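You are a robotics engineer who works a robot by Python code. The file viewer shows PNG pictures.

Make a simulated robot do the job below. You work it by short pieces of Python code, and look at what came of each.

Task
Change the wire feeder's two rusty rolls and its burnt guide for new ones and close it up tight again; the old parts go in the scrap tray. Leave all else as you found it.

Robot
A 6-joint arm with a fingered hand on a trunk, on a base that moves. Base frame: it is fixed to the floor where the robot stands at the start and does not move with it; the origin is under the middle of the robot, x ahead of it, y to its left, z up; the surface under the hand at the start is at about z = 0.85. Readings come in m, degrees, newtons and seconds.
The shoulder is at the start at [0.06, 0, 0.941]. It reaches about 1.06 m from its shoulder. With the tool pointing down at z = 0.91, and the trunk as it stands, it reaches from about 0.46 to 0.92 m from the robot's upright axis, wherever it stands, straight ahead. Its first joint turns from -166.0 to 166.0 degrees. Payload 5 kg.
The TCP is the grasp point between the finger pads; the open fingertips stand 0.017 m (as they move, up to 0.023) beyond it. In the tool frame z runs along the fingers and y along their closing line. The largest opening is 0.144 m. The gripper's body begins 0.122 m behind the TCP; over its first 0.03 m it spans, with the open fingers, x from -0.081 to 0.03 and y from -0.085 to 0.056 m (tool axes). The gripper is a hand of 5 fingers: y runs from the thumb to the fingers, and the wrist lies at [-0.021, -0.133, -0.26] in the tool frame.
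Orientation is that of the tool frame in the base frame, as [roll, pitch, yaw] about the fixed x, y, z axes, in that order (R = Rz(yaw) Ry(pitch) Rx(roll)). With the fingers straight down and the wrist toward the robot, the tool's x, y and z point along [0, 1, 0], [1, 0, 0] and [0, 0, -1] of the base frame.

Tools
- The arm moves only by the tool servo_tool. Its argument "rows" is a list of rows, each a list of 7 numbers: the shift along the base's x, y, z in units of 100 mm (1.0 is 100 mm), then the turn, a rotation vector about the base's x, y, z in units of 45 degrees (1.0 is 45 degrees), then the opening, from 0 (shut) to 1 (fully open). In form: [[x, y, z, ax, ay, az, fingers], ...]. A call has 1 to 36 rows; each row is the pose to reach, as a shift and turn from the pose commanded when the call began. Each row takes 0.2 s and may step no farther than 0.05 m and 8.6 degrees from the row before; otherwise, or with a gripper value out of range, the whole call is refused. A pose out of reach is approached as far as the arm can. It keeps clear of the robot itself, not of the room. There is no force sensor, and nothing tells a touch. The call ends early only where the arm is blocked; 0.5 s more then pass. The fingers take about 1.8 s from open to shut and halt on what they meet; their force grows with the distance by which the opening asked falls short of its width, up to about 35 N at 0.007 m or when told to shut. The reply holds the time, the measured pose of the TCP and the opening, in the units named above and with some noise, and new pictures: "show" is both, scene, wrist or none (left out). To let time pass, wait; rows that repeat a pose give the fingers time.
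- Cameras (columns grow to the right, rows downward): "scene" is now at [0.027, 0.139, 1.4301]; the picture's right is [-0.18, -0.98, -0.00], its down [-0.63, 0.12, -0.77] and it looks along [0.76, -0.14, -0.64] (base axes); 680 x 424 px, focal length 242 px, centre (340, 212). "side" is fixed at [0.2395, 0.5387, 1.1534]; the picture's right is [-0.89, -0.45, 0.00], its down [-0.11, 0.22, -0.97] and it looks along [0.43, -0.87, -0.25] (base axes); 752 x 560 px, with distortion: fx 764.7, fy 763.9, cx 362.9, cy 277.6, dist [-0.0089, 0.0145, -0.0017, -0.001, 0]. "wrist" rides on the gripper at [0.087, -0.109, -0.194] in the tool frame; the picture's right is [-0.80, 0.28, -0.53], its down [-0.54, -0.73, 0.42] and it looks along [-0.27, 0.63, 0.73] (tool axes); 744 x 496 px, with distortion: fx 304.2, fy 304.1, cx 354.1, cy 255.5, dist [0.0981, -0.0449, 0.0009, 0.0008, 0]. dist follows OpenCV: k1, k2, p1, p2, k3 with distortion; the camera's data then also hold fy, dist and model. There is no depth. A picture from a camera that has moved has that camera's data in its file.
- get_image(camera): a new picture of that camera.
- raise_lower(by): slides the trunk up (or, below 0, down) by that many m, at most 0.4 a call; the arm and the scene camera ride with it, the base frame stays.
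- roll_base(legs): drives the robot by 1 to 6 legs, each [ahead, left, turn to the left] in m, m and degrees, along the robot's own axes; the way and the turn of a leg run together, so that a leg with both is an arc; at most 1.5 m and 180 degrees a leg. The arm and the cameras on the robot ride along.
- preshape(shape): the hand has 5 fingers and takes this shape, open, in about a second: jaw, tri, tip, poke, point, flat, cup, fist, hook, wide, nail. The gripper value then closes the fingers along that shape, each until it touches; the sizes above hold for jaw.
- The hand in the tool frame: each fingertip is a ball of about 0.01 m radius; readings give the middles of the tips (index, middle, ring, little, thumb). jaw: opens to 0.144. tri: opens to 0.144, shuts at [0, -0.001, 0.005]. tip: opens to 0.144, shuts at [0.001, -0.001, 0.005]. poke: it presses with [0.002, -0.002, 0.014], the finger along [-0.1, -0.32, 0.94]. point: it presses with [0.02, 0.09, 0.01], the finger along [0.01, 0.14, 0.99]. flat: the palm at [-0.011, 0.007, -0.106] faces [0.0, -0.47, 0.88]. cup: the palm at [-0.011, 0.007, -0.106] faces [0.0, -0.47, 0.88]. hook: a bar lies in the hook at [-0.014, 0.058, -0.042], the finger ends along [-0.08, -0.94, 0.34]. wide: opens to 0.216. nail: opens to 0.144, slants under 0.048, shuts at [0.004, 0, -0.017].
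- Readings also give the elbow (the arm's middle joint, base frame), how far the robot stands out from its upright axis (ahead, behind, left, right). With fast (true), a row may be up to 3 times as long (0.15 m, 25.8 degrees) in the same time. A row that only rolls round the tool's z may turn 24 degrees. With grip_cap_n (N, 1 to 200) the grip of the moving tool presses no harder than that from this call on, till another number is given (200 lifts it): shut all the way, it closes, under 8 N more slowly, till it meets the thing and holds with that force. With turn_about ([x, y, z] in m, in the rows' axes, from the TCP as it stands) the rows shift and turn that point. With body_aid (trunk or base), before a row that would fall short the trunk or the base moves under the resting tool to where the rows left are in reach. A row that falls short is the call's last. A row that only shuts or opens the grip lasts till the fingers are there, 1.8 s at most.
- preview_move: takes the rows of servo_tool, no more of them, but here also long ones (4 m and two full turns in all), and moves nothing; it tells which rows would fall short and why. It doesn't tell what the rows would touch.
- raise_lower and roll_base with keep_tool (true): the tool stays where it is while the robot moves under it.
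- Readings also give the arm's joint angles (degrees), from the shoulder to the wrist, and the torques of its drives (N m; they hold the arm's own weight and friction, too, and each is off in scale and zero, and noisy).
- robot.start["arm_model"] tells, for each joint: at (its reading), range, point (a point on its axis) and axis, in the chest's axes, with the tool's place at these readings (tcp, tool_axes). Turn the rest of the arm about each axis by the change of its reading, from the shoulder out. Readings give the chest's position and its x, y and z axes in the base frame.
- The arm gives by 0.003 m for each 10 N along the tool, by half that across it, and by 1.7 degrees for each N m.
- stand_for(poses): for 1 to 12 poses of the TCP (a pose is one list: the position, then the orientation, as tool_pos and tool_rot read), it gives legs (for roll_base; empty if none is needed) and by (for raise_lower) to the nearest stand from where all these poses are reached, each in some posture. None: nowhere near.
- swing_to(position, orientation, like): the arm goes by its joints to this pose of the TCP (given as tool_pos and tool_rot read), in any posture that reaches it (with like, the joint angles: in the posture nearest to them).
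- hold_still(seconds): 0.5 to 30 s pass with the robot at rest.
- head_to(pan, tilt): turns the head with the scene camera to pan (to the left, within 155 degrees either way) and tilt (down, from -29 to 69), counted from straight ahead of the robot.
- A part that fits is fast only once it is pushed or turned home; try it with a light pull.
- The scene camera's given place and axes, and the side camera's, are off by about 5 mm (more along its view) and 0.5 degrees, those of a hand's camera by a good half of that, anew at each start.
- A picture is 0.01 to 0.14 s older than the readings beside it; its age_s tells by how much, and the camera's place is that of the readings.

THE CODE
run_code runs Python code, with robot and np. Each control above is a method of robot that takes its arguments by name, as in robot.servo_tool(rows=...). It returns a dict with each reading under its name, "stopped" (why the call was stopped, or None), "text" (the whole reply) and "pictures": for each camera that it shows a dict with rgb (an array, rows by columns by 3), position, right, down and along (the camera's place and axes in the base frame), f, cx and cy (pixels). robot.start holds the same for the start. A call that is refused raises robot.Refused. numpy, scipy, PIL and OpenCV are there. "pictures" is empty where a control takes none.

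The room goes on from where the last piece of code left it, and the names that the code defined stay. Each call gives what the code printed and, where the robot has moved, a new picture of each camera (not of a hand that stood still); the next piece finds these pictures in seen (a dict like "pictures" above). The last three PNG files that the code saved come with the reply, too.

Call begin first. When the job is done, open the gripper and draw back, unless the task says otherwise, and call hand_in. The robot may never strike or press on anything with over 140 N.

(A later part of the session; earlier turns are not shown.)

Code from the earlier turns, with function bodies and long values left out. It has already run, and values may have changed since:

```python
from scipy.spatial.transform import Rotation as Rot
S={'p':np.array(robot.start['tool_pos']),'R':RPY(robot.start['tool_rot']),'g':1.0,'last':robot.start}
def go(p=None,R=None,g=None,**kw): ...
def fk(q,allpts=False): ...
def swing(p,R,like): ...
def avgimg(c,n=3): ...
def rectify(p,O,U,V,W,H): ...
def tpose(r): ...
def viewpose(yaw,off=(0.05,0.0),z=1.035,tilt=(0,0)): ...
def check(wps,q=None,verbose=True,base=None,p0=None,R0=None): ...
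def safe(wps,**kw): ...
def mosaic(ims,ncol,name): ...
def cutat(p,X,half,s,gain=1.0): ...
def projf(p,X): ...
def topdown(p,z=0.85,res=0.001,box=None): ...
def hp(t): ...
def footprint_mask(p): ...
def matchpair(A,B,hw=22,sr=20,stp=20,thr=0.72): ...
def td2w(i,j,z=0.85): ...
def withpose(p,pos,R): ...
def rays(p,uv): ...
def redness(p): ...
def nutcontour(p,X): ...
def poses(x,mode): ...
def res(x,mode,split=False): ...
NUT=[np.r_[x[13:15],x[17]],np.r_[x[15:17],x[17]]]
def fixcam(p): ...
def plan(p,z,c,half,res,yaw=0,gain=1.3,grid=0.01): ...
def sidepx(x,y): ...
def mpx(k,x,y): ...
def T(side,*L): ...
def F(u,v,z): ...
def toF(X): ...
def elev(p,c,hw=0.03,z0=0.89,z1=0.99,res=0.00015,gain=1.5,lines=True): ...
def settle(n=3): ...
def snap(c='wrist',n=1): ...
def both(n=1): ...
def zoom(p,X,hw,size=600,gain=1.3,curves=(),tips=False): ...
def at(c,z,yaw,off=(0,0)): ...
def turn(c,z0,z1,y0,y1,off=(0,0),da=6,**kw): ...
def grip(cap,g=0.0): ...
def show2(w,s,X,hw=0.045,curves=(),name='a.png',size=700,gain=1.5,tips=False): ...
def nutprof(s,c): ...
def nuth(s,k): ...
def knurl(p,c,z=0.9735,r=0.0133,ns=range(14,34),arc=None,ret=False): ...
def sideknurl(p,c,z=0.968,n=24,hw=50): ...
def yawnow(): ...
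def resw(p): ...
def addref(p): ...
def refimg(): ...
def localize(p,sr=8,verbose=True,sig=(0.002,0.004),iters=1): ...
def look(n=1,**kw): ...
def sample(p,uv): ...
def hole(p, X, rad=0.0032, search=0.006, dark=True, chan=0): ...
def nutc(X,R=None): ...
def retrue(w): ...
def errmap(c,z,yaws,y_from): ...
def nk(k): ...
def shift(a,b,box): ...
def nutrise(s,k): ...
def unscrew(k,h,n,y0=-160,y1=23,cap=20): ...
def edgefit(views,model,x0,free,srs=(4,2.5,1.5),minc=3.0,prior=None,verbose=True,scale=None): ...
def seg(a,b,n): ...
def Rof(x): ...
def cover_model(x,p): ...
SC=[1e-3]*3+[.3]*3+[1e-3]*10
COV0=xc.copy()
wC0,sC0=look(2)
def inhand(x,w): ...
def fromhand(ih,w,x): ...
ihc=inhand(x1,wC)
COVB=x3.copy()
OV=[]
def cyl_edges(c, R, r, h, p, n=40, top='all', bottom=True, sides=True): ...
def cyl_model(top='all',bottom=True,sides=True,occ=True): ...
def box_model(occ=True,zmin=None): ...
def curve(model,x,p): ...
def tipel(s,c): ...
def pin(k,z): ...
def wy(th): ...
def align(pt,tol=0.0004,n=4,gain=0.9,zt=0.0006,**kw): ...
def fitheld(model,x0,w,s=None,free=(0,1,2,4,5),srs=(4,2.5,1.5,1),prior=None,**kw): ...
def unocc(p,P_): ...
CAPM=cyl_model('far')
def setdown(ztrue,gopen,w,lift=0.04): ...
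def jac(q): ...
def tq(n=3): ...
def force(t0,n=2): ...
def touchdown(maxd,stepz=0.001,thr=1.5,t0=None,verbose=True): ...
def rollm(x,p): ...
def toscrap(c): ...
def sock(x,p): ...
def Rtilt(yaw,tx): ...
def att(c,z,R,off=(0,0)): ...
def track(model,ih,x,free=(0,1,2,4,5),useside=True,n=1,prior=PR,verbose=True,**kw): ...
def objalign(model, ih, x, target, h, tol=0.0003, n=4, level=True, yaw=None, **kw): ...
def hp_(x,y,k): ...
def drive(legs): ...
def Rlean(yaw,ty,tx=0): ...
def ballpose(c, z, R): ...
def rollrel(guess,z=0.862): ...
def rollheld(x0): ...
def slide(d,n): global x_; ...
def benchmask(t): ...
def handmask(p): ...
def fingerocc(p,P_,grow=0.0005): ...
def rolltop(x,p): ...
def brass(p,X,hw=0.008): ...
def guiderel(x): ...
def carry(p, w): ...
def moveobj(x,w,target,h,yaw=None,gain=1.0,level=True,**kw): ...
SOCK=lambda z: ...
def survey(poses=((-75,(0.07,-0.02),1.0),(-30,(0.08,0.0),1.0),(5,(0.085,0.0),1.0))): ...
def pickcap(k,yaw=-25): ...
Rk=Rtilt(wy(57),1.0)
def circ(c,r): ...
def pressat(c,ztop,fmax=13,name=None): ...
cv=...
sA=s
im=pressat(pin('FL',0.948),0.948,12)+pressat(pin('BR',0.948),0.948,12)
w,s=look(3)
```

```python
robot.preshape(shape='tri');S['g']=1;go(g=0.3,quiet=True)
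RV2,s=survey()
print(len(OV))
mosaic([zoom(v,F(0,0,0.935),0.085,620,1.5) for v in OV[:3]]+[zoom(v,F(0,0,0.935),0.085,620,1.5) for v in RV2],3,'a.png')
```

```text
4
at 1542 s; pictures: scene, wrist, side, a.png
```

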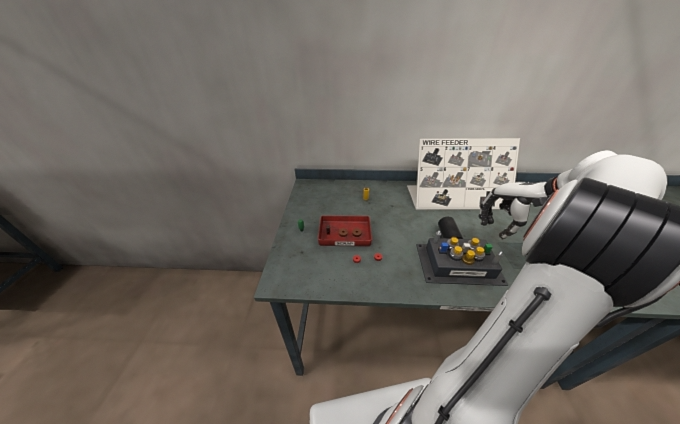

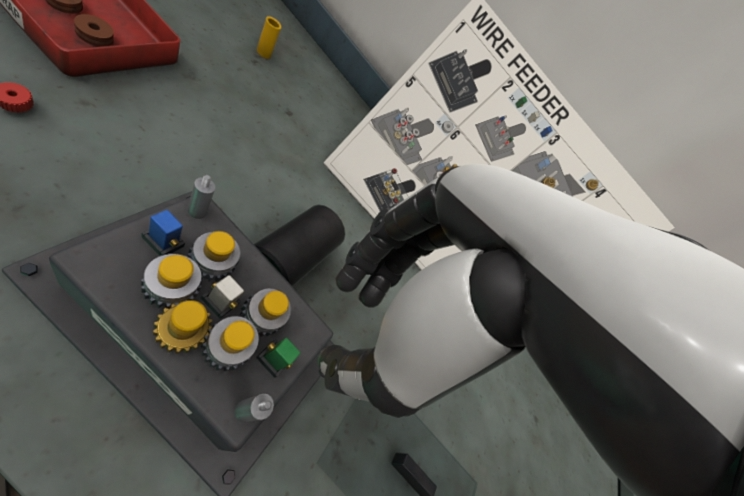

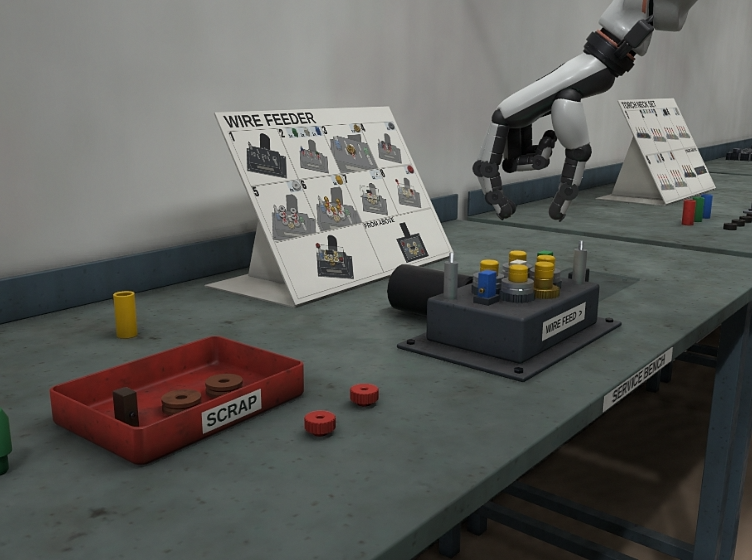

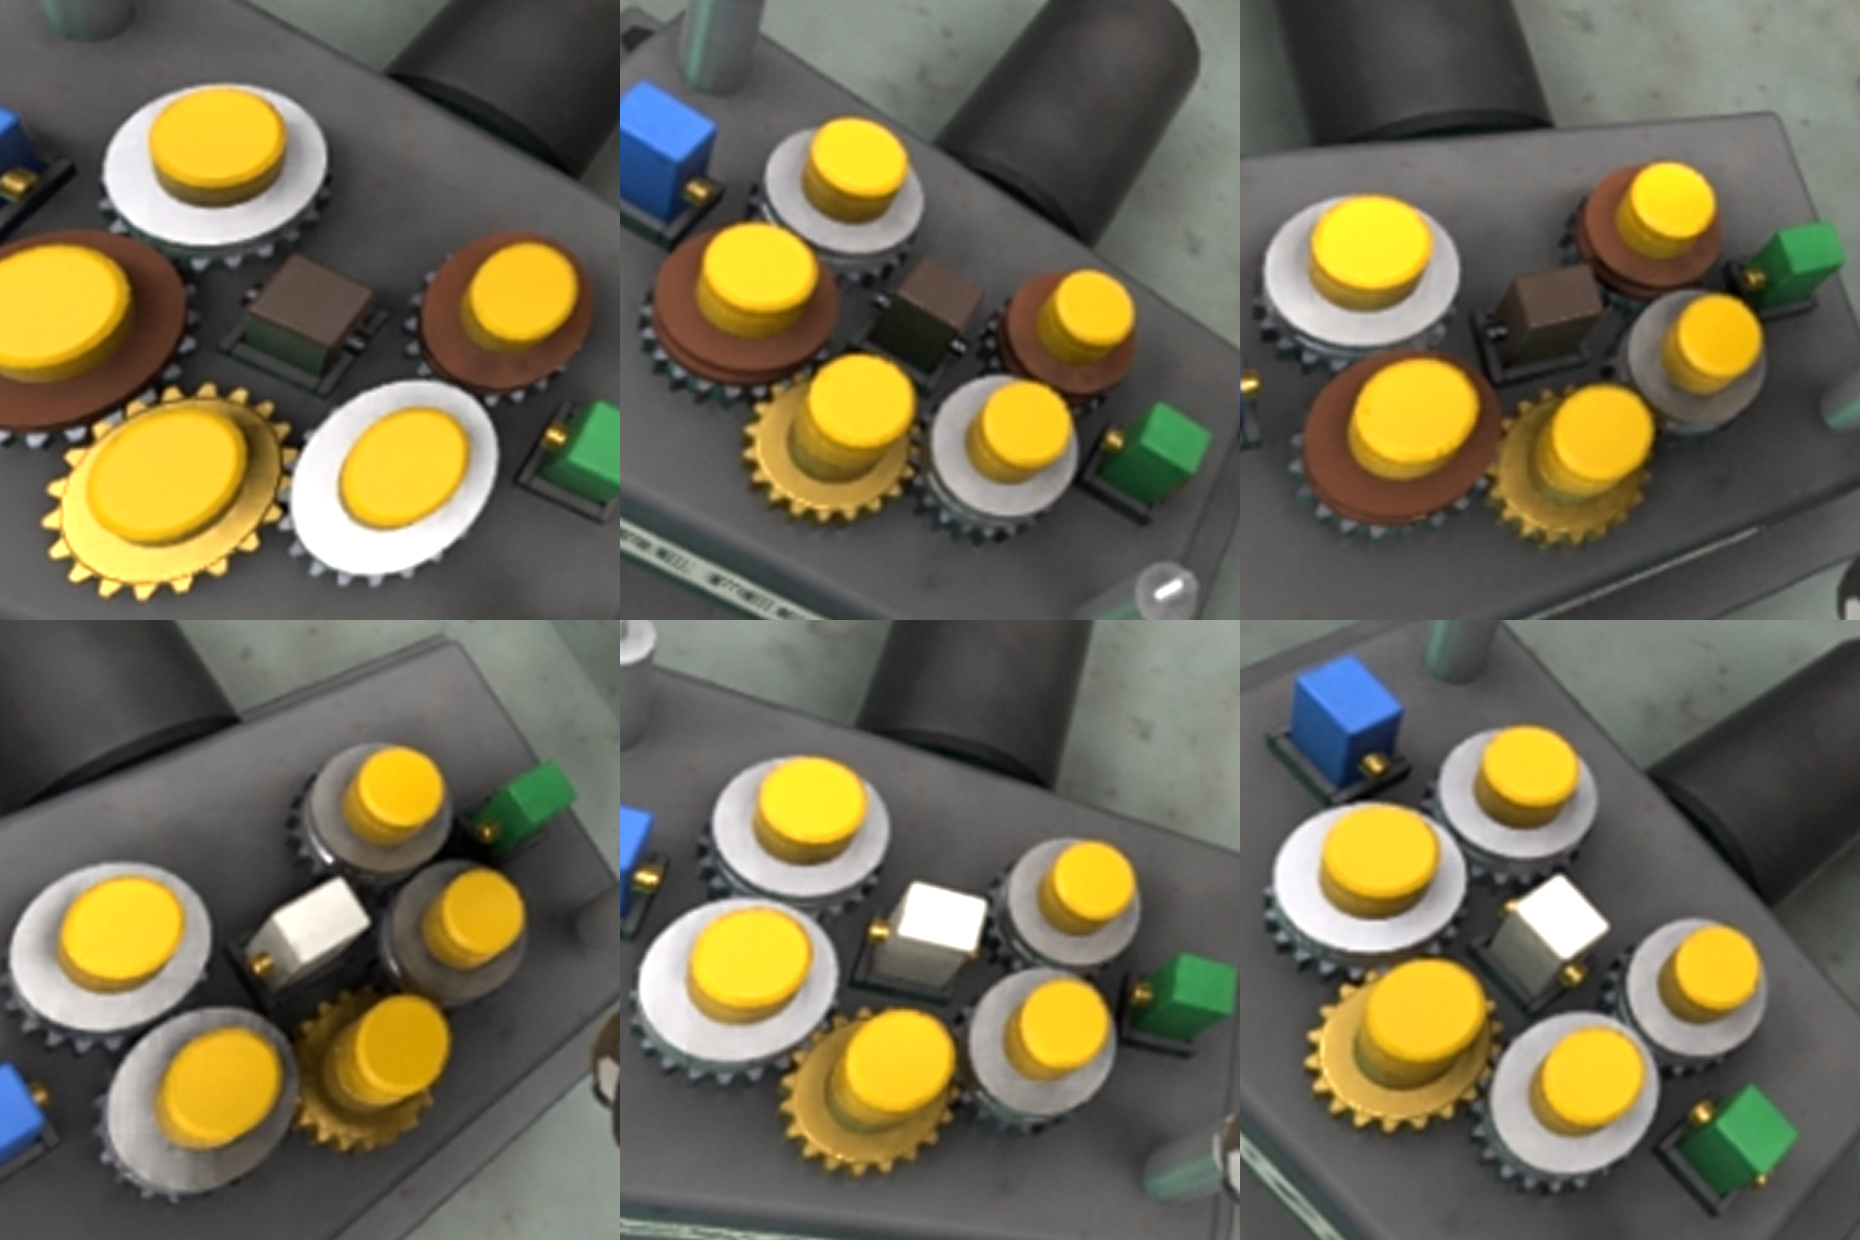

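```python
p_,R_=at(COVB[:2],0.93,COVB[3],(0,-0.001))
safe([(np.r_[S['p'][:2],1.04],None,0.22),(np.r_[p_[:2],1.04],R_,None),(p_,R_,None)],quiet=True)
w,s=look(2)
xc=edgefit([w],cover_model,COVB,[0,1,3],minc=1.5,scale=SC);print(xc)
print(ihc)
mosaic([zoom(w,xc[:3],0.13,900,1.8,curve(cover_model,xc,w),True),zoom(s,xc[:3],0.13,900,1.5,curve(cover_model,xc,w))],2,'a.png')
print(S['last']['joint angles'])
```

```text
loc n=119 res=0.09px true-read [ 1.6 -0.2 -0.2] true-cmd [ 2.6 -1.1  0.5] [ 0.19 -0.23  0.26]
edgefit n=166 med=0.16px inl=0.98
[  0.459   -0.6404   0.8543 -12.7266   0.       0.       0.0985   0.0603]
(array([-0.0001, -0.0011,  0.0181]), Rotation.from_matrix(array([[-0.9998,  0.0172,  0.0032],
                            [ 0.0172,  0.9998,  0.0059],
                            [-0.0031,  0.006 , -1.    ]])))
[67.2, 46.7, 0.0, 57.5, 17.2, 68.0, -88.2]
at 1546 s; pictures: scene, wrist, side, a.png
```

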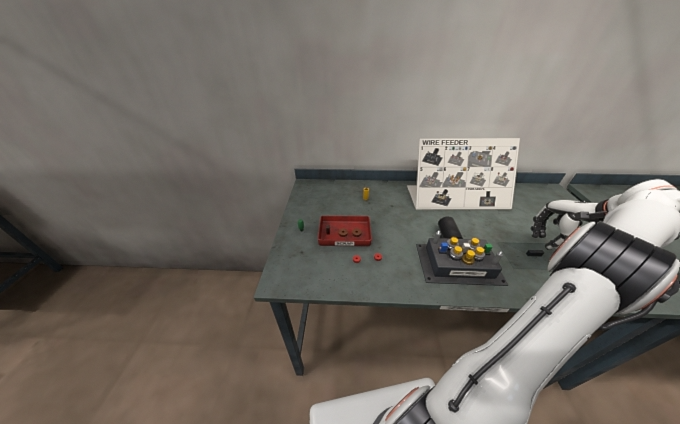

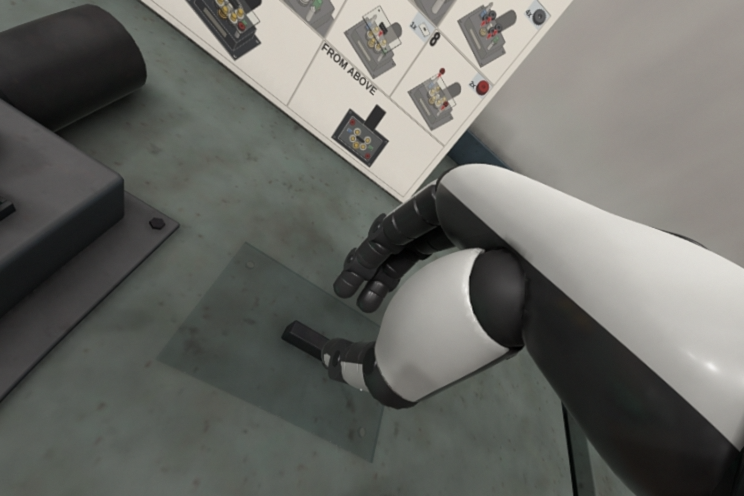

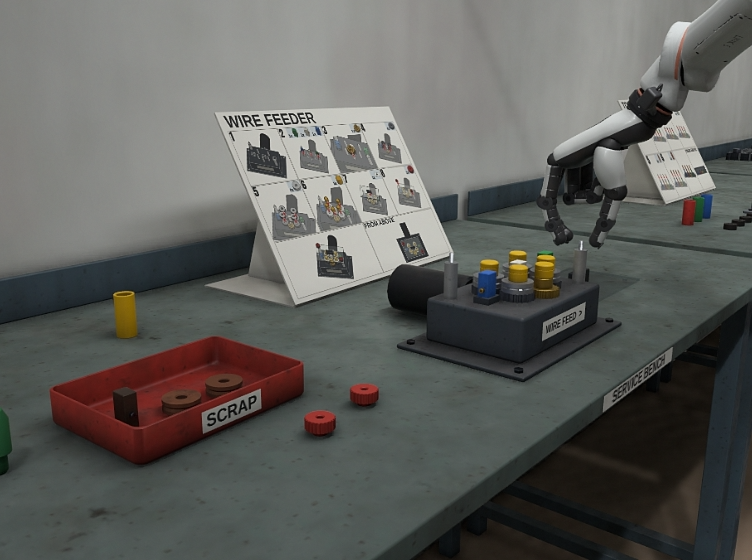

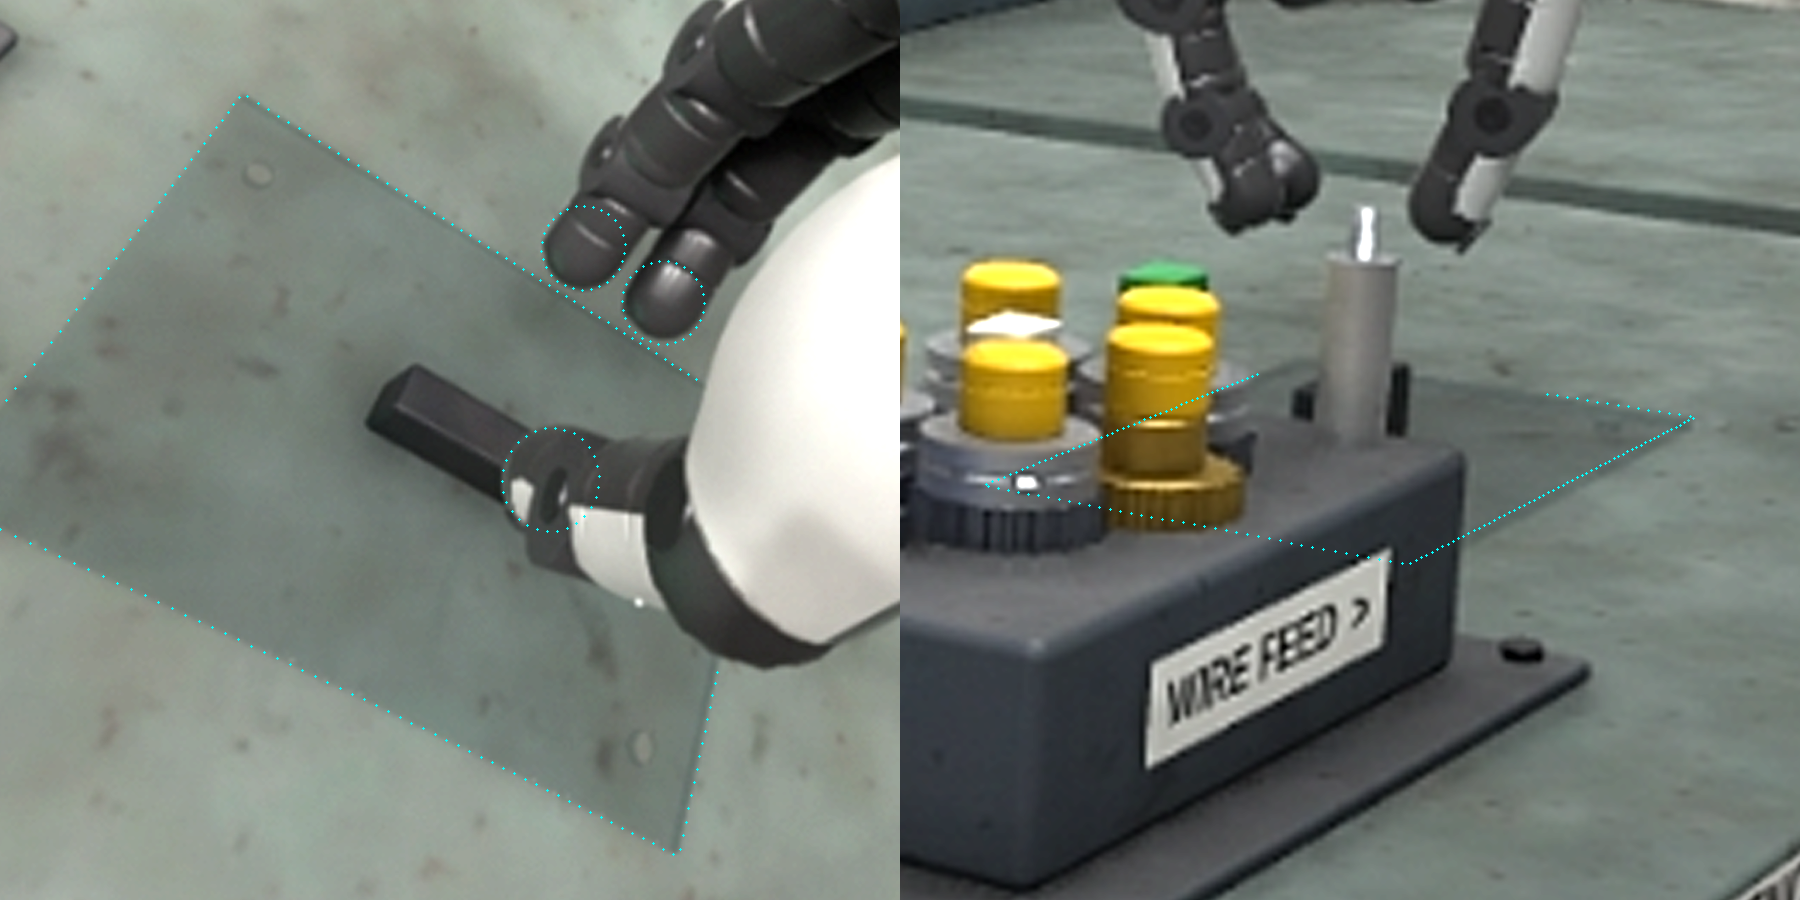

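```python
HL=[Rof(COV0).T@(np.r_[n_[:2],COV0[2]]-COV0[:3]) for n_ in NUT];print(HL)
def choles(x): return [x[:3]+Rof(x)@h for h in HL]
for H in choles(xc):
    c_,q=hole(w,H-[0,0,0.001],0.0035,0.003,dark=False,chan=0);print((c_-H)*1e3,q)
Rc=(Rot.from_matrix(Rof(xc))*ihc[1].inv());print('yaw that matches the old grip',np.degrees(np.arctan2(Rc.as_matrix()[1,1],Rc.as_matrix()[0,1])))
yawc=np.degrees(np.arctan2(Rc.as_matrix()[1,1],Rc.as_matrix()[0,1]))-0.26
p_,R_=at(xc[:2],0.88,yawc,(0,-0.001))
go(S['p']+p_-w['tp'],R_,step=0.008,quiet=True);w,s=align(p_,n=3)
t0=tq(2);go(S['p']-[0,0,0.004],quiet=True);touchdown(0.003,0.001,1.5,t0)
w,s=look();print(w['tp']);grip(25)
go(S['p']+[0,0,0.008],step=0.002,quiet=True)
w,s=look(2);x=xc.copy();x[2]+=0.008
xc=edgefit([w],cover_model,x,[0,1,2,3,4,5],minc=1.5,scale=SC);ihc2=inhand(xc,w);print(xc,ihc2[0],force(t0))
mosaic([zoom(w,xc[:3],0.13,900,1.8,curve(cover_model,xc,w)+[circ(H,0.0035) for H in choles(xc)],True),zoom(s,xc[:3],0.13,900,1.5,curve(cover_model,xc,w))],2,'a.png')
```

```text
[array([-0.0825,  0.042 ,  0.    ]), array([ 0.0823, -0.0422,  0.    ])]
[ 0.05  0.05 -1.  ] 6.360299110412598
[ 0.45  0.55 -1.  ] 6.569674491882324
yaw that matches the old grip -13.71166545299844
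align err [ 0.47 -0.12  0.82]
align err [-0.17 -0.16 -0.25]
[(1.0, [0.1, -0.1, -0.2]), (2.0, [0.1, -0.1, 0.1]), (3.0, [0.2, -0.2, -0.2])]
loc n=118 res=0.14px true-read [ 1.3 -1.8 -0.9] true-cmd [ 2.4 -0.9 -0.3] [ 0.46 -0.17 -0.02]
[ 0.4601 -0.6404  0.8729]
grip w 0.0061 tips [0.0119, 0.0113, 0.0056] [-0.013, 0.0124, 0.0052] [-0.0022, -0.0165, 0.0043]
loc n=103 res=0.11px true-read [ 0.7 -0.9  0.1] true-cmd [ 2.2 -0.4 -0.4] [ 0.4  -0.14 -0.01]
edgefit n=138 med=0.07px inl=0.99
[  0.4576  -0.6402   0.8618 -11.3749  -0.4442   0.3783   0.0985   0.0603] [-0.001  -0.0022  0.0189] [ 0.  -0.2 -1.3]
at 1559 s; pictures: scene, wrist, side, a.png
```

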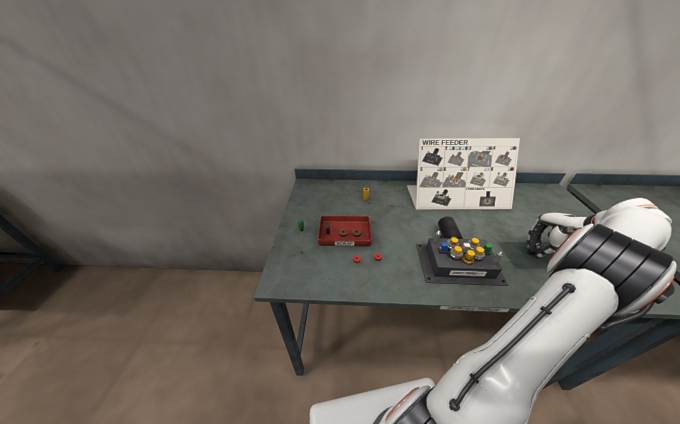

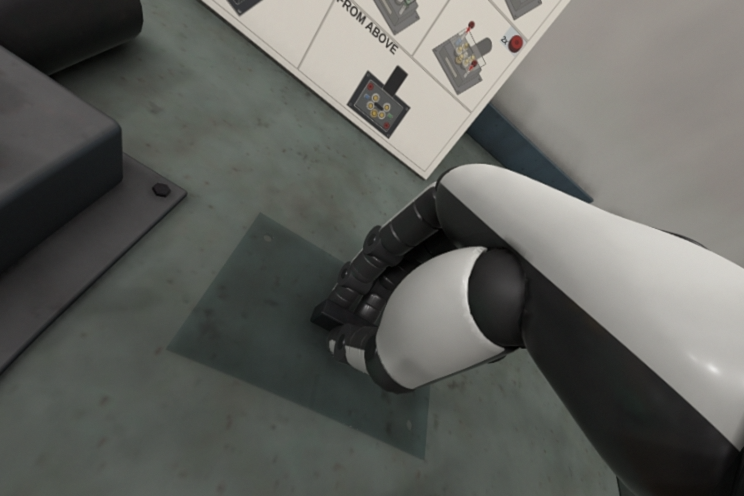

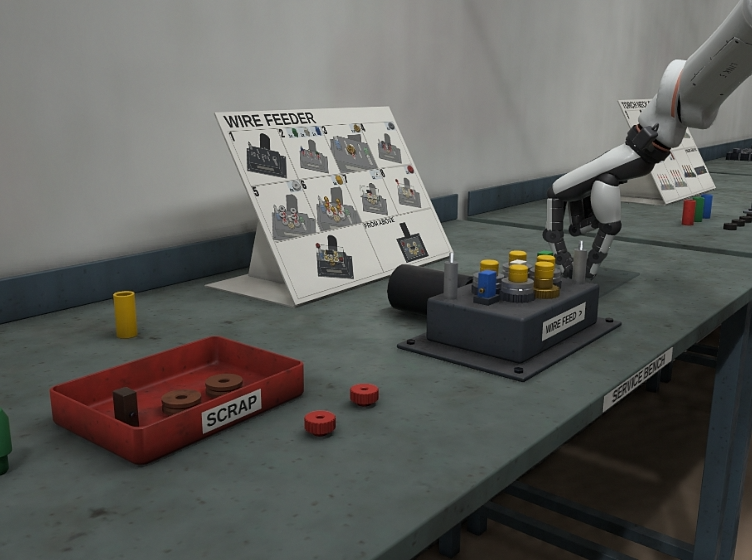

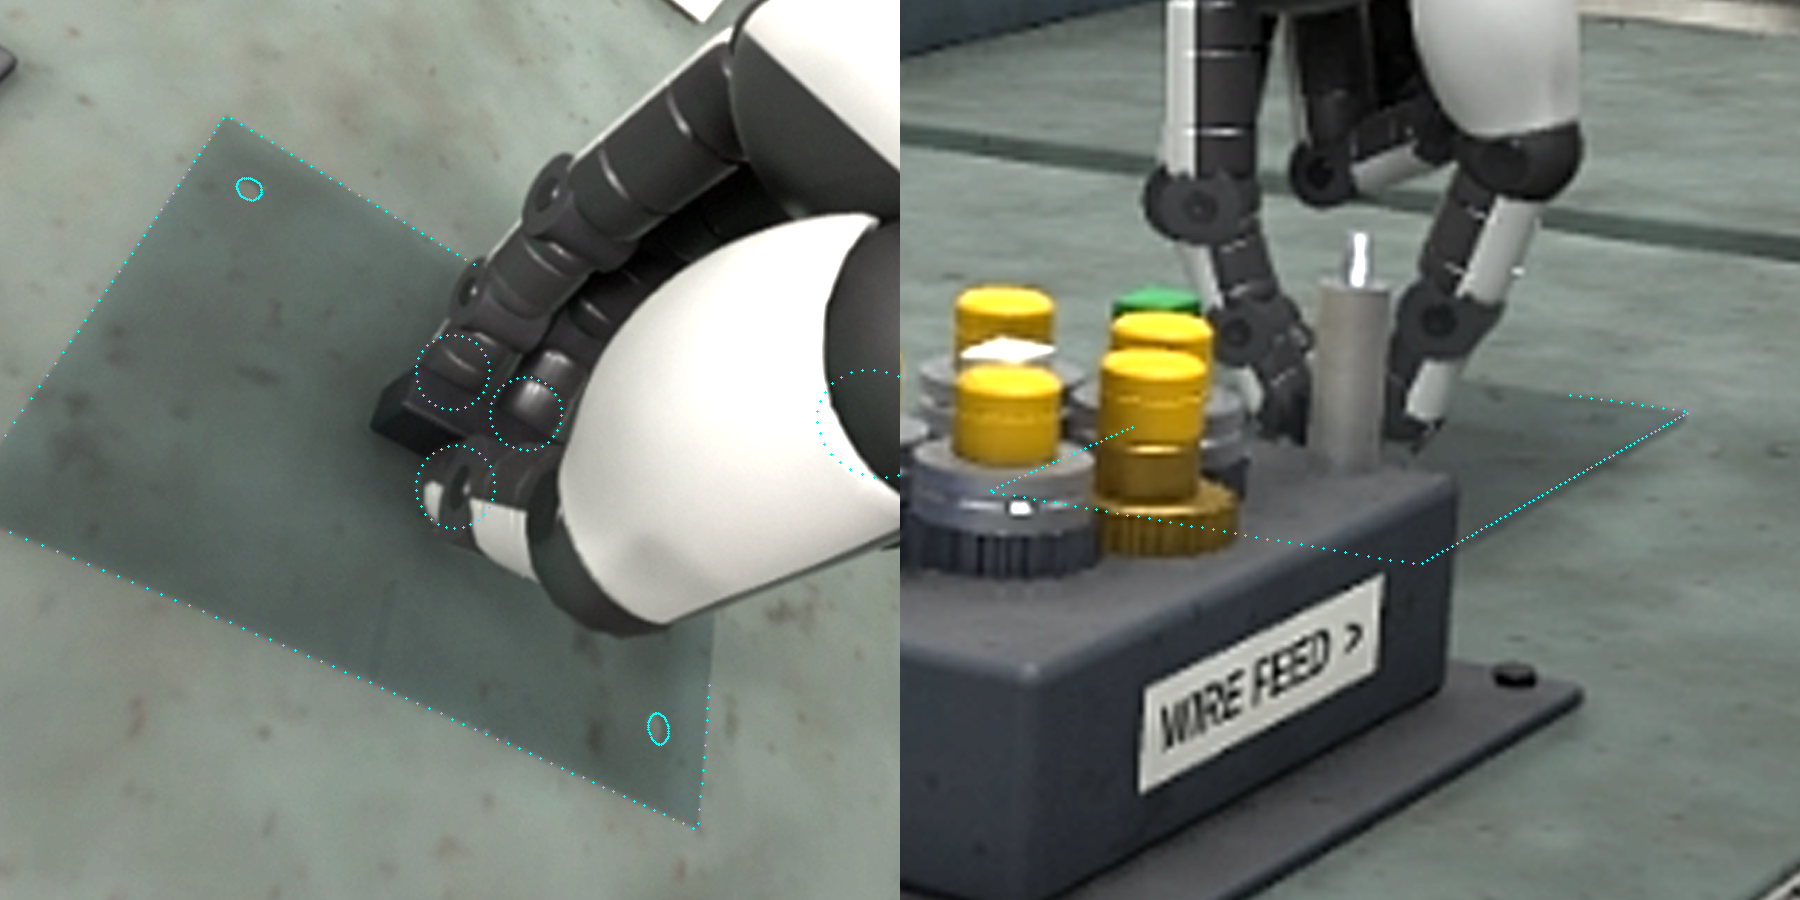

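```python
def handfor(xt,ih):
    Rt=Rot.from_matrix(Rof(xt))*ih[1].inv();return xt[:3]-Rt.apply(ih[0]),Rt
xt=COV0.copy();xt[2]=0.985
p_,R_=handfor(xt,ihc2);print(p_,R_.as_euler('xyz',degrees=True))
safe([(np.r_[S['p'][:2],1.02],None,None)],step=0.015,quiet=True)
safe([(np.r_[p_[:2],1.02],R_,None),(p_,R_,None)],step=0.015,quiet=True)
def cfit(n=2,side=True):
    global xc,ihc2
    w,s=look(n)
    xc=edgefit([w]+([s] if side else []),cover_model,fromhand(ihc2,w,xc),[0,1,2,3,4,5],srs=(3,1.5,1),minc=1.5,scale=SC,prior=[.002,.002,.002,1,1,1,1,1]);ihc2=inhand(xc,w)
    print(xc[:6],'inhand',(ihc2[0]*1e3).round(2),'hole err',[((np.r_[n_[:2],0]-H)[:2]*1e3).round(2) for n_,H in zip(NUT,choles(xc))])
    return w,s
def cshow(w,s):
    cvs=curve(cover_model,xc,w)+[circ(H,0.0035)[::3] for H in choles(xc)]+[circ(np.r_[n_[:2],0.953],0.009)[::2] for n_ in NUT]
    mosaic([zoom(v,np.r_[n_[:2],0.962],0.025,470,1.8,cvs) for v in (w,s) for n_ in NUT],4,'b.png')
    mosaic([zoom(w,xc[:3],0.13,900,1.8,cvs),zoom(s,xc[:3],0.13,900,1.5,cvs)],2,'a.png')
w,s=cfit();cshow(w,s)
```

```text
[ 0.4815 -0.3575  1.004 ] [179.701   -0.9449  73.9336]
loc n=300 res=0.07px true-read [-0.1  0.6  0.5] true-cmd [0.8 0.9 0. ] [ 0.39 -0.07  0.21]
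edgefit n=263 med=0.20px inl=0.78
[  0.4801  -0.3568   0.9834 -12.4645  -0.5379  -0.5305] inhand [-1.28 -2.14 20.55] hole err [array([ 0.4 , -1.76]), array([-2.07,  0.31])]
at 1567 s; pictures: scene, wrist, side, b.png, a.png
```

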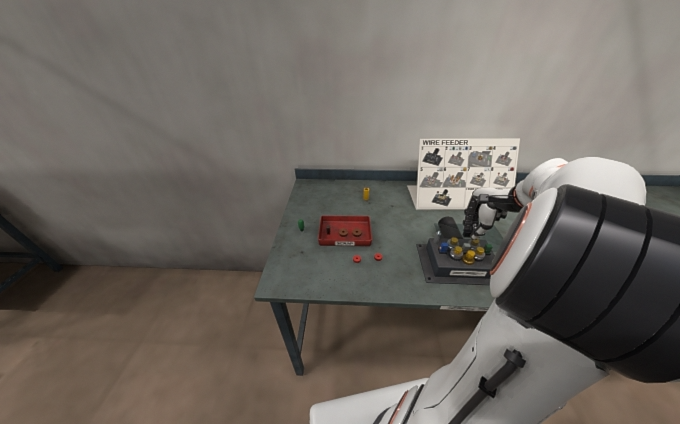

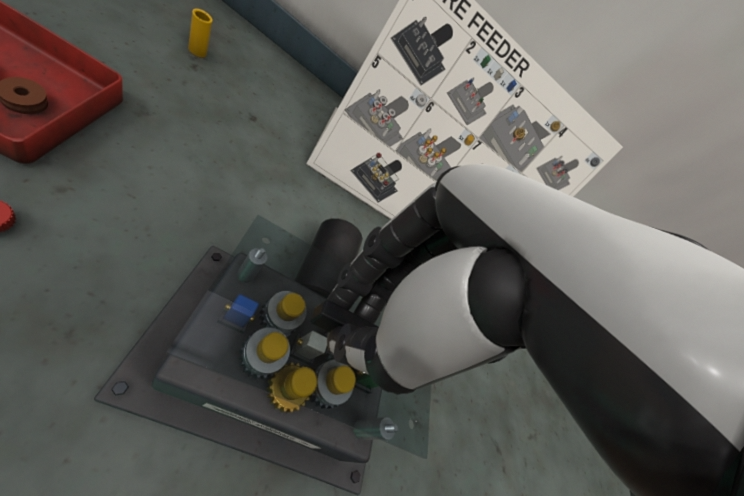

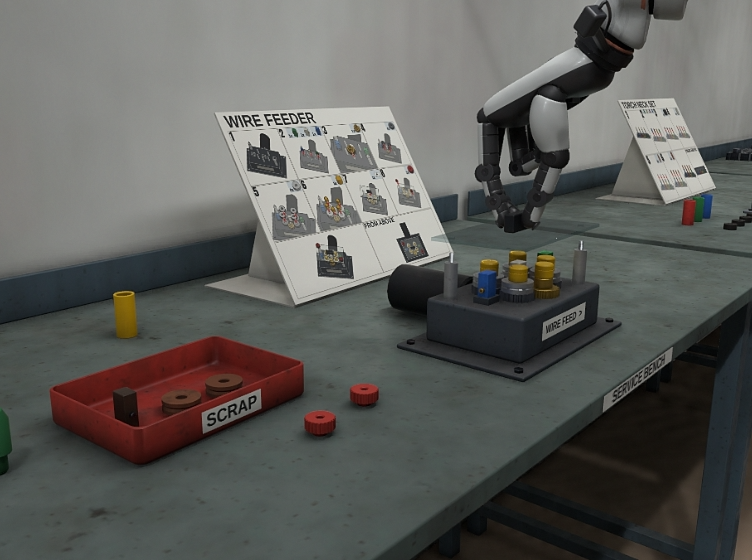

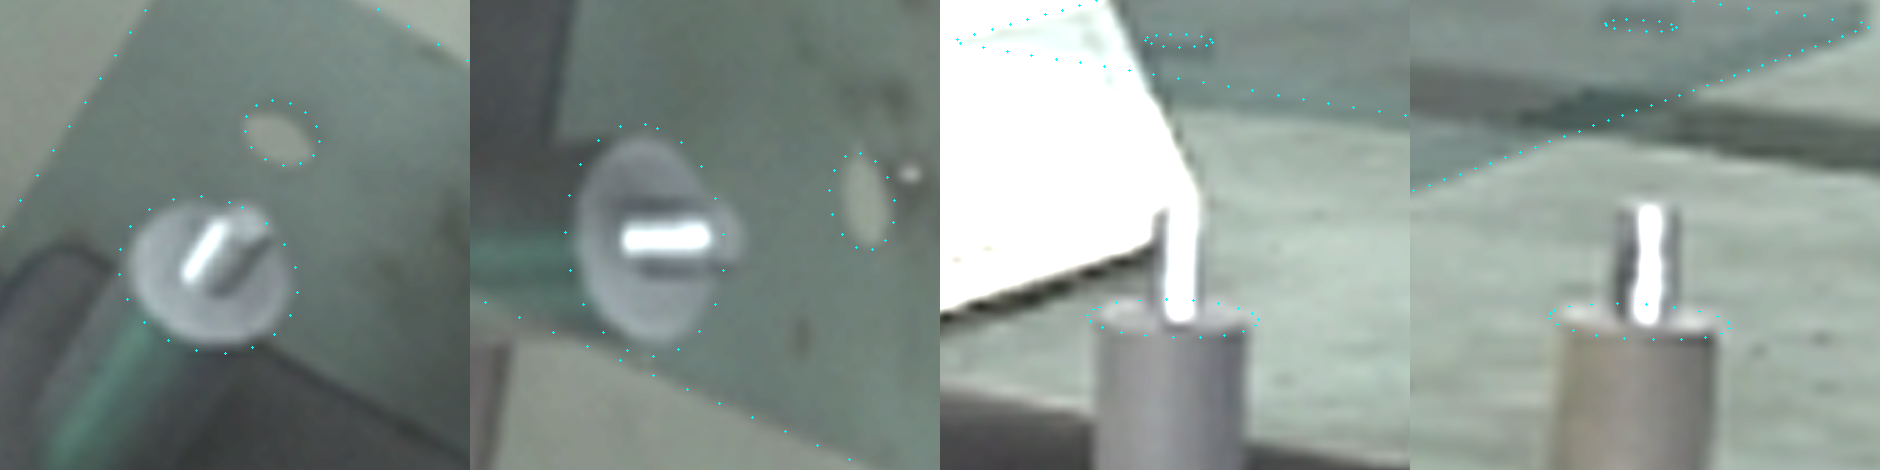

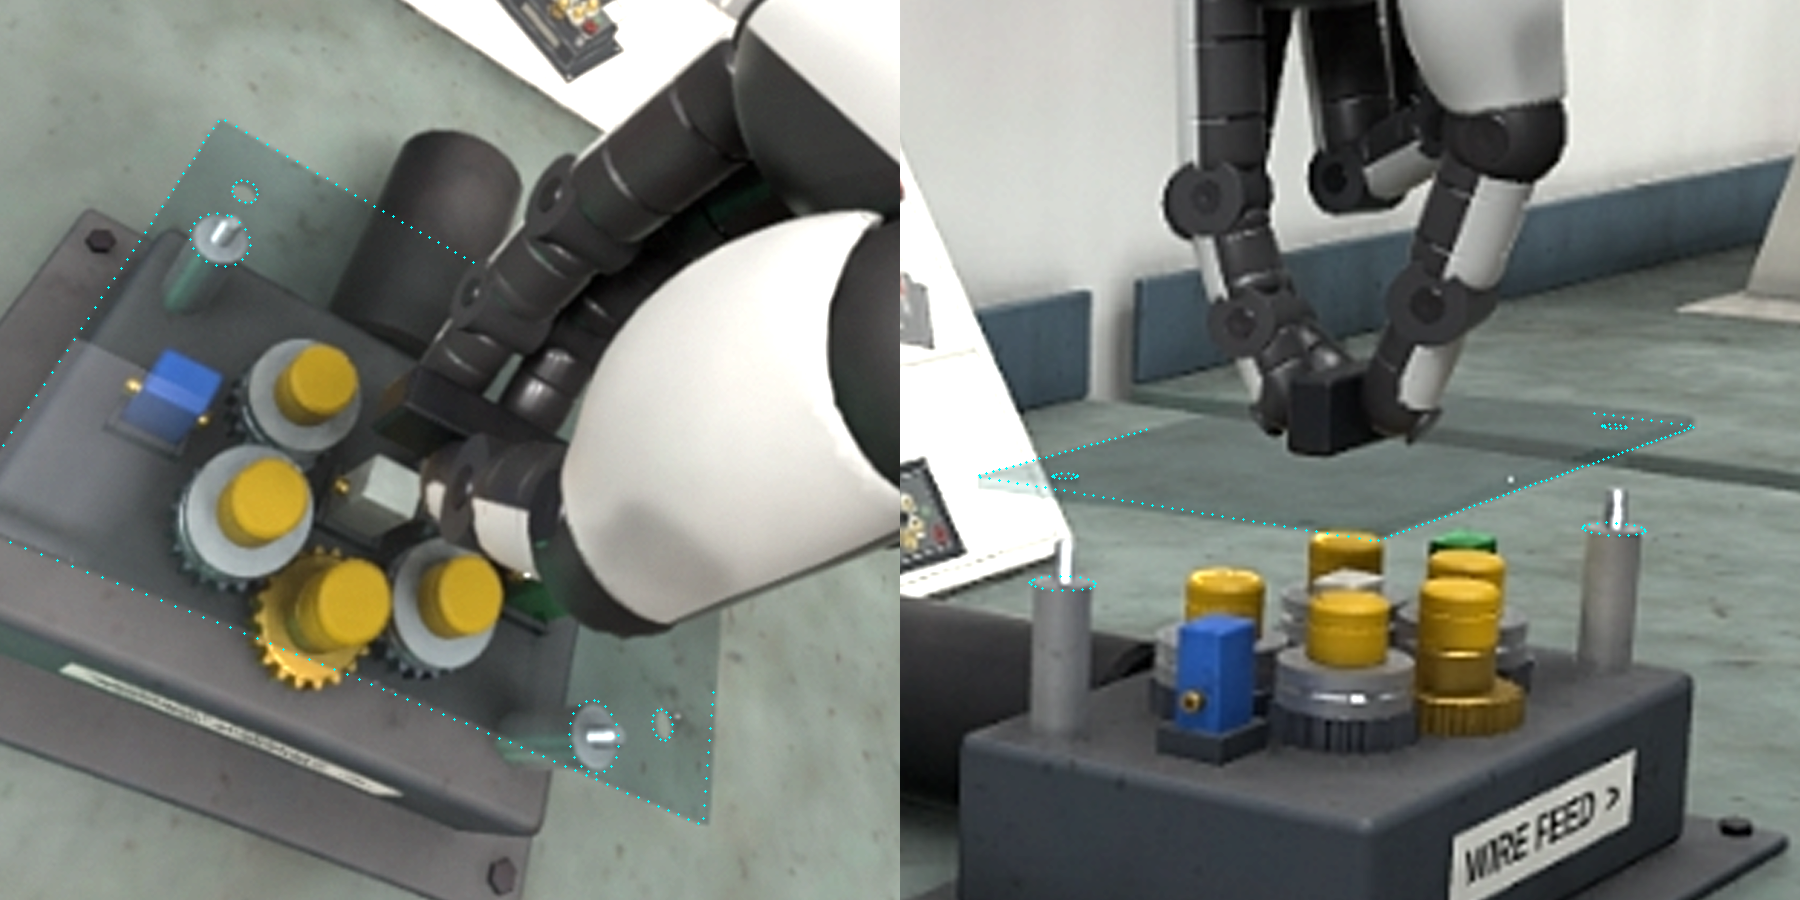

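```python
def cover2(x,p,th=0.004):
    a,b=x[6],x[7];c=np.array([(-a,-b,0),(a,-b,0),(a,b,0),(-a,b,0)]);N=np.array([(0,-1,0),(1,0,0),(0,1,0),(-1,0,0.)])
    R=Rof(x);cam=R.T@(p['position']-x[:3]);L=[]
    for i in range(4):
        d=np.array([0,0,-th]) if (cam-c[i])@N[i]>0 else np.zeros(3)
        L.append(seg(c[i]+d,c[(i+1)%4]+d,60 if i%2==0 else 40))
    P_=np.concatenate([l[0] for l in L])@R.T+x[:3];return P_,np.concatenate([l[1] for l in L])@R.T,unocc(p,P_)
x2=edgefit([w,s],cover2,xc+[0,0,0.001,0,0,0,0,0],range(8),srs=(3,1.5,1,1),minc=1.5,scale=SC);print(x2)
x3=edgefit([wC0,sC0],cover2,COV0,range(8),srs=(3,1.5,1,1),minc=1.5,scale=SC);print(x3)
x4=edgefit([wC0],cover2,np.r_[x3[:6],x2[6:]],[0,1,2,3],srs=(3,1.5,1,1),minc=1.5,scale=SC);print(x4)
mosaic([zoom(w,xc[:3],0.13,900,1.8,curve(cover2,x2,w)),zoom(s,xc[:3],0.13,900,1.5,curve(cover2,x2,s))],2,'a.png')
mosaic([zoom(wC0,x3[:3],0.13,900,1.8,curve(cover2,x3,wC0)),zoom(sC0,x3[:3],0.13,900,1.5,curve(cover2,x3,sC0))],2,'b.png')
```

```text
edgefit n=290 med=0.14px inl=0.88
[  0.4802  -0.3567   0.9852 -12.5303   0.1164   1.0692   0.0983   0.0596]
edgefit n=292 med=0.11px inl=0.91
[  0.4795  -0.3572   0.9576 -12.772    0.5511   0.5791   0.0982   0.0597]
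edgefit n=131 med=0.16px inl=0.84
[  0.4794  -0.3572   0.9577 -12.812    0.5511   0.5791   0.0983   0.0596]
at 1567 s; pictures: a.png, b.png
```

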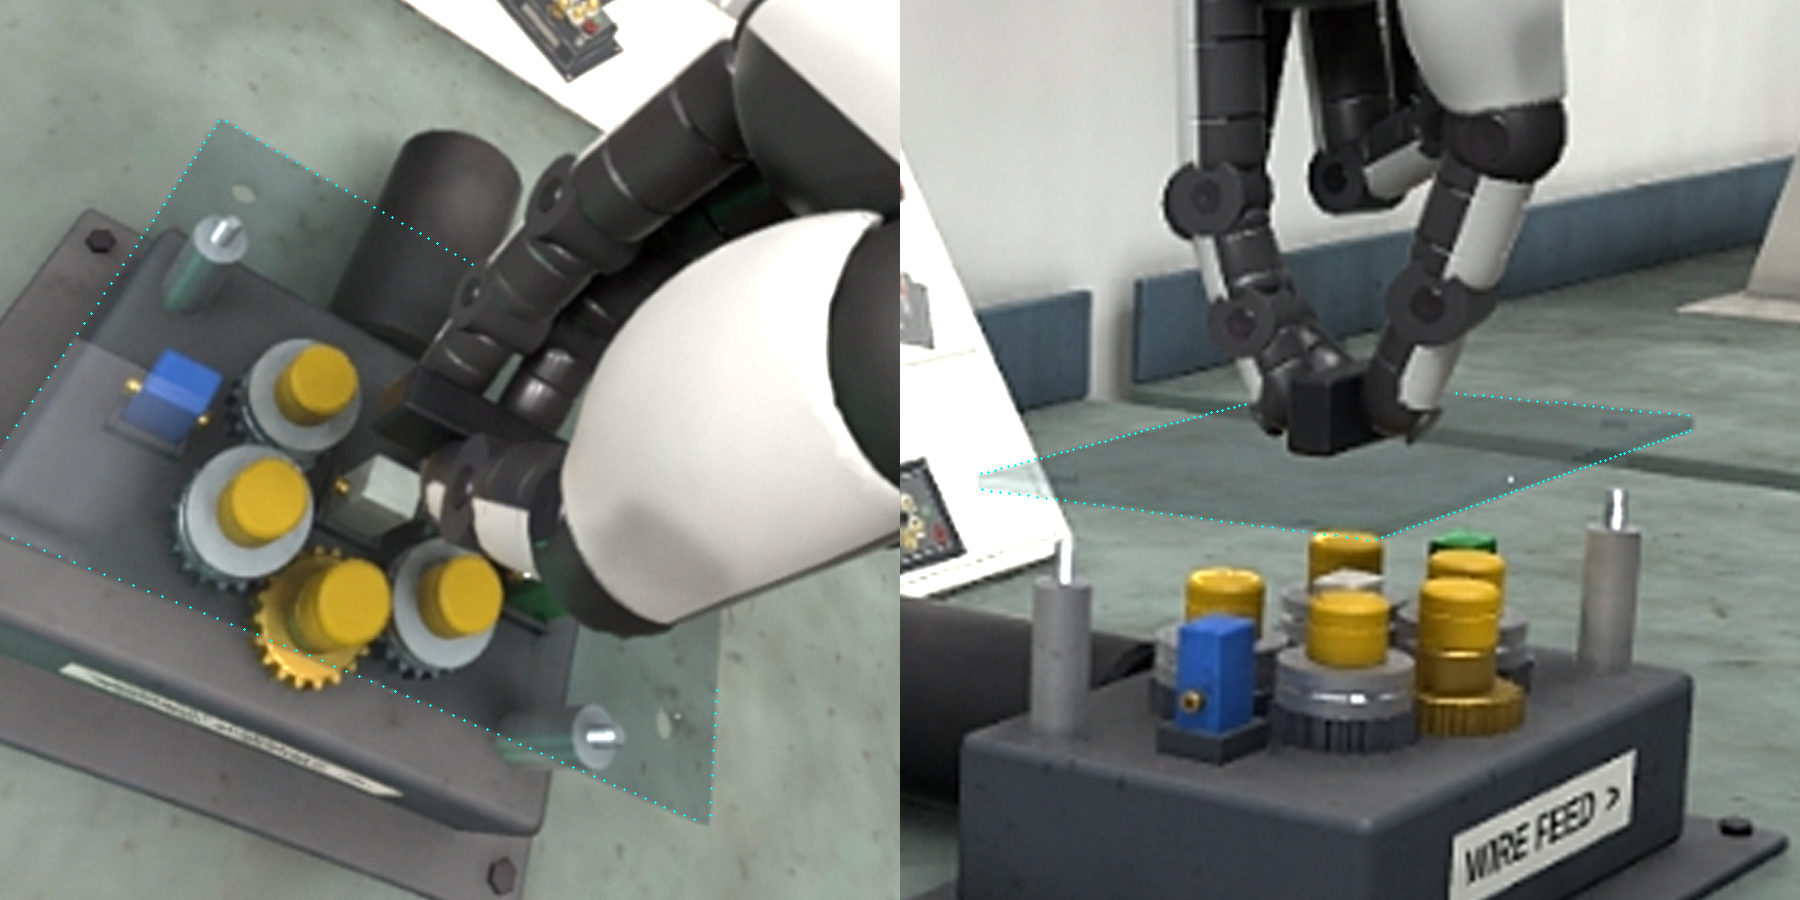

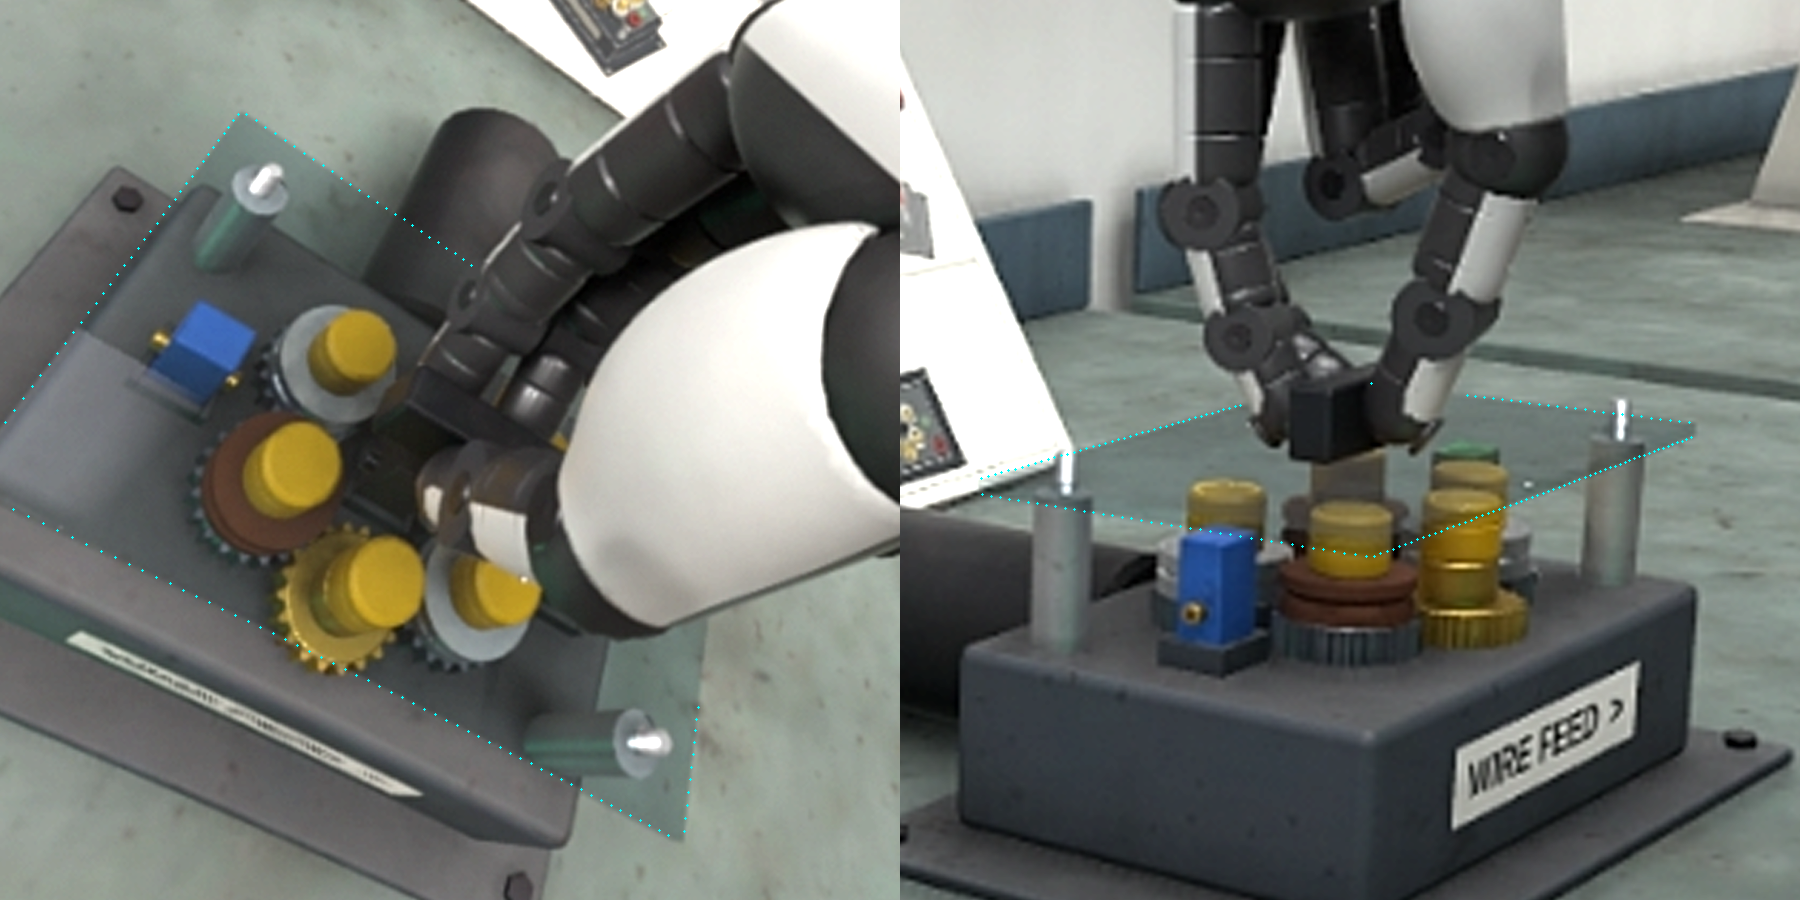

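```python
xc=x2.copy();ihc2=inhand(xc,w)
def cfit(n=2):
    global xc,ihc2
    w,s=look(n,verbose=False)
    xc=edgefit([w,s],cover2,fromhand(ihc2,w,xc),[0,1,2,3,4,5],srs=(3,1.5,1),minc=1.5,scale=SC,prior=[.002,.002,.002,1,1,1,1,1]);ihc2=inhand(xc,w)
    print(xc[:6],'inhand',(ihc2[0]*1e3).round(2),'hole err',[((np.r_[n_[:2],0]-H)[:2]*1e3).round(2) for n_,H in zip(NUT,choles(xc))])
    return w,s
def cshow(w,s):
    cvs=lambda v:curve(cover2,xc,v)+[circ(H-[0,0,d],0.004)[::3] for H in choles(xc) for d in(0,0.004)]+[circ(np.r_[n_[:2],0.965],0.003)[::3] for n_ in NUT]
    mosaic([zoom(v,np.r_[n_[:2],0.962],0.02,470,1.8,cvs(v)) for v in (w,s) for n_ in NUT]+[zoom(v,np.r_[n_[:2],0.962],0.02,470,1.8) for v in (w,s) for n_ in NUT],4,'b.png')
CT=(NUT[0][:2]+NUT[1][:2])/2
for z in (0.978,0.9725,0.9725):
    moveobj(xc,w,np.r_[CT,z],0,yaw=-13.46,gain=0.9,step=0.003);w,s=cfit()
cshow(w,s)
```

```text
err [-1.02 -0.74 -7.16] tilt [0.1 1.1] dyaw -0.9
edgefit n=295 med=0.12px inl=0.87
[  0.4794  -0.357    0.9793 -11.627    0.8321  -0.4921] inhand [-0.4  -2.22 19.17] hole err [array([ 2.14, -2.42]), array([-2.44,  1.34])]
   err [-0.2  -0.44 -6.77] tilt [ 0.8 -0.5] dyaw -1.8
edgefit n=296 med=0.17px inl=0.88
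[  0.4792  -0.3575   0.9734 -13.8164  -0.0841  -0.5089] inhand [-0.28 -2.27 19.12] hole err [array([-0.38,  0.25]), array([ 0.48, -0.49])]
   err [ 0.   -0.01 -0.88] tilt [-0.1 -0.5] dyaw 0.4
edgefit n=268 med=0.11px inl=0.88
[  0.4796  -0.3569   0.9716 -13.9193   0.1052  -0.0457] inhand [-0.01 -2.29 19.23] hole err [array([-0.88, -0.23]), array([ 0.24, -1.2 ])]
at 1571 s; pictures: scene, wrist, side, b.png
```

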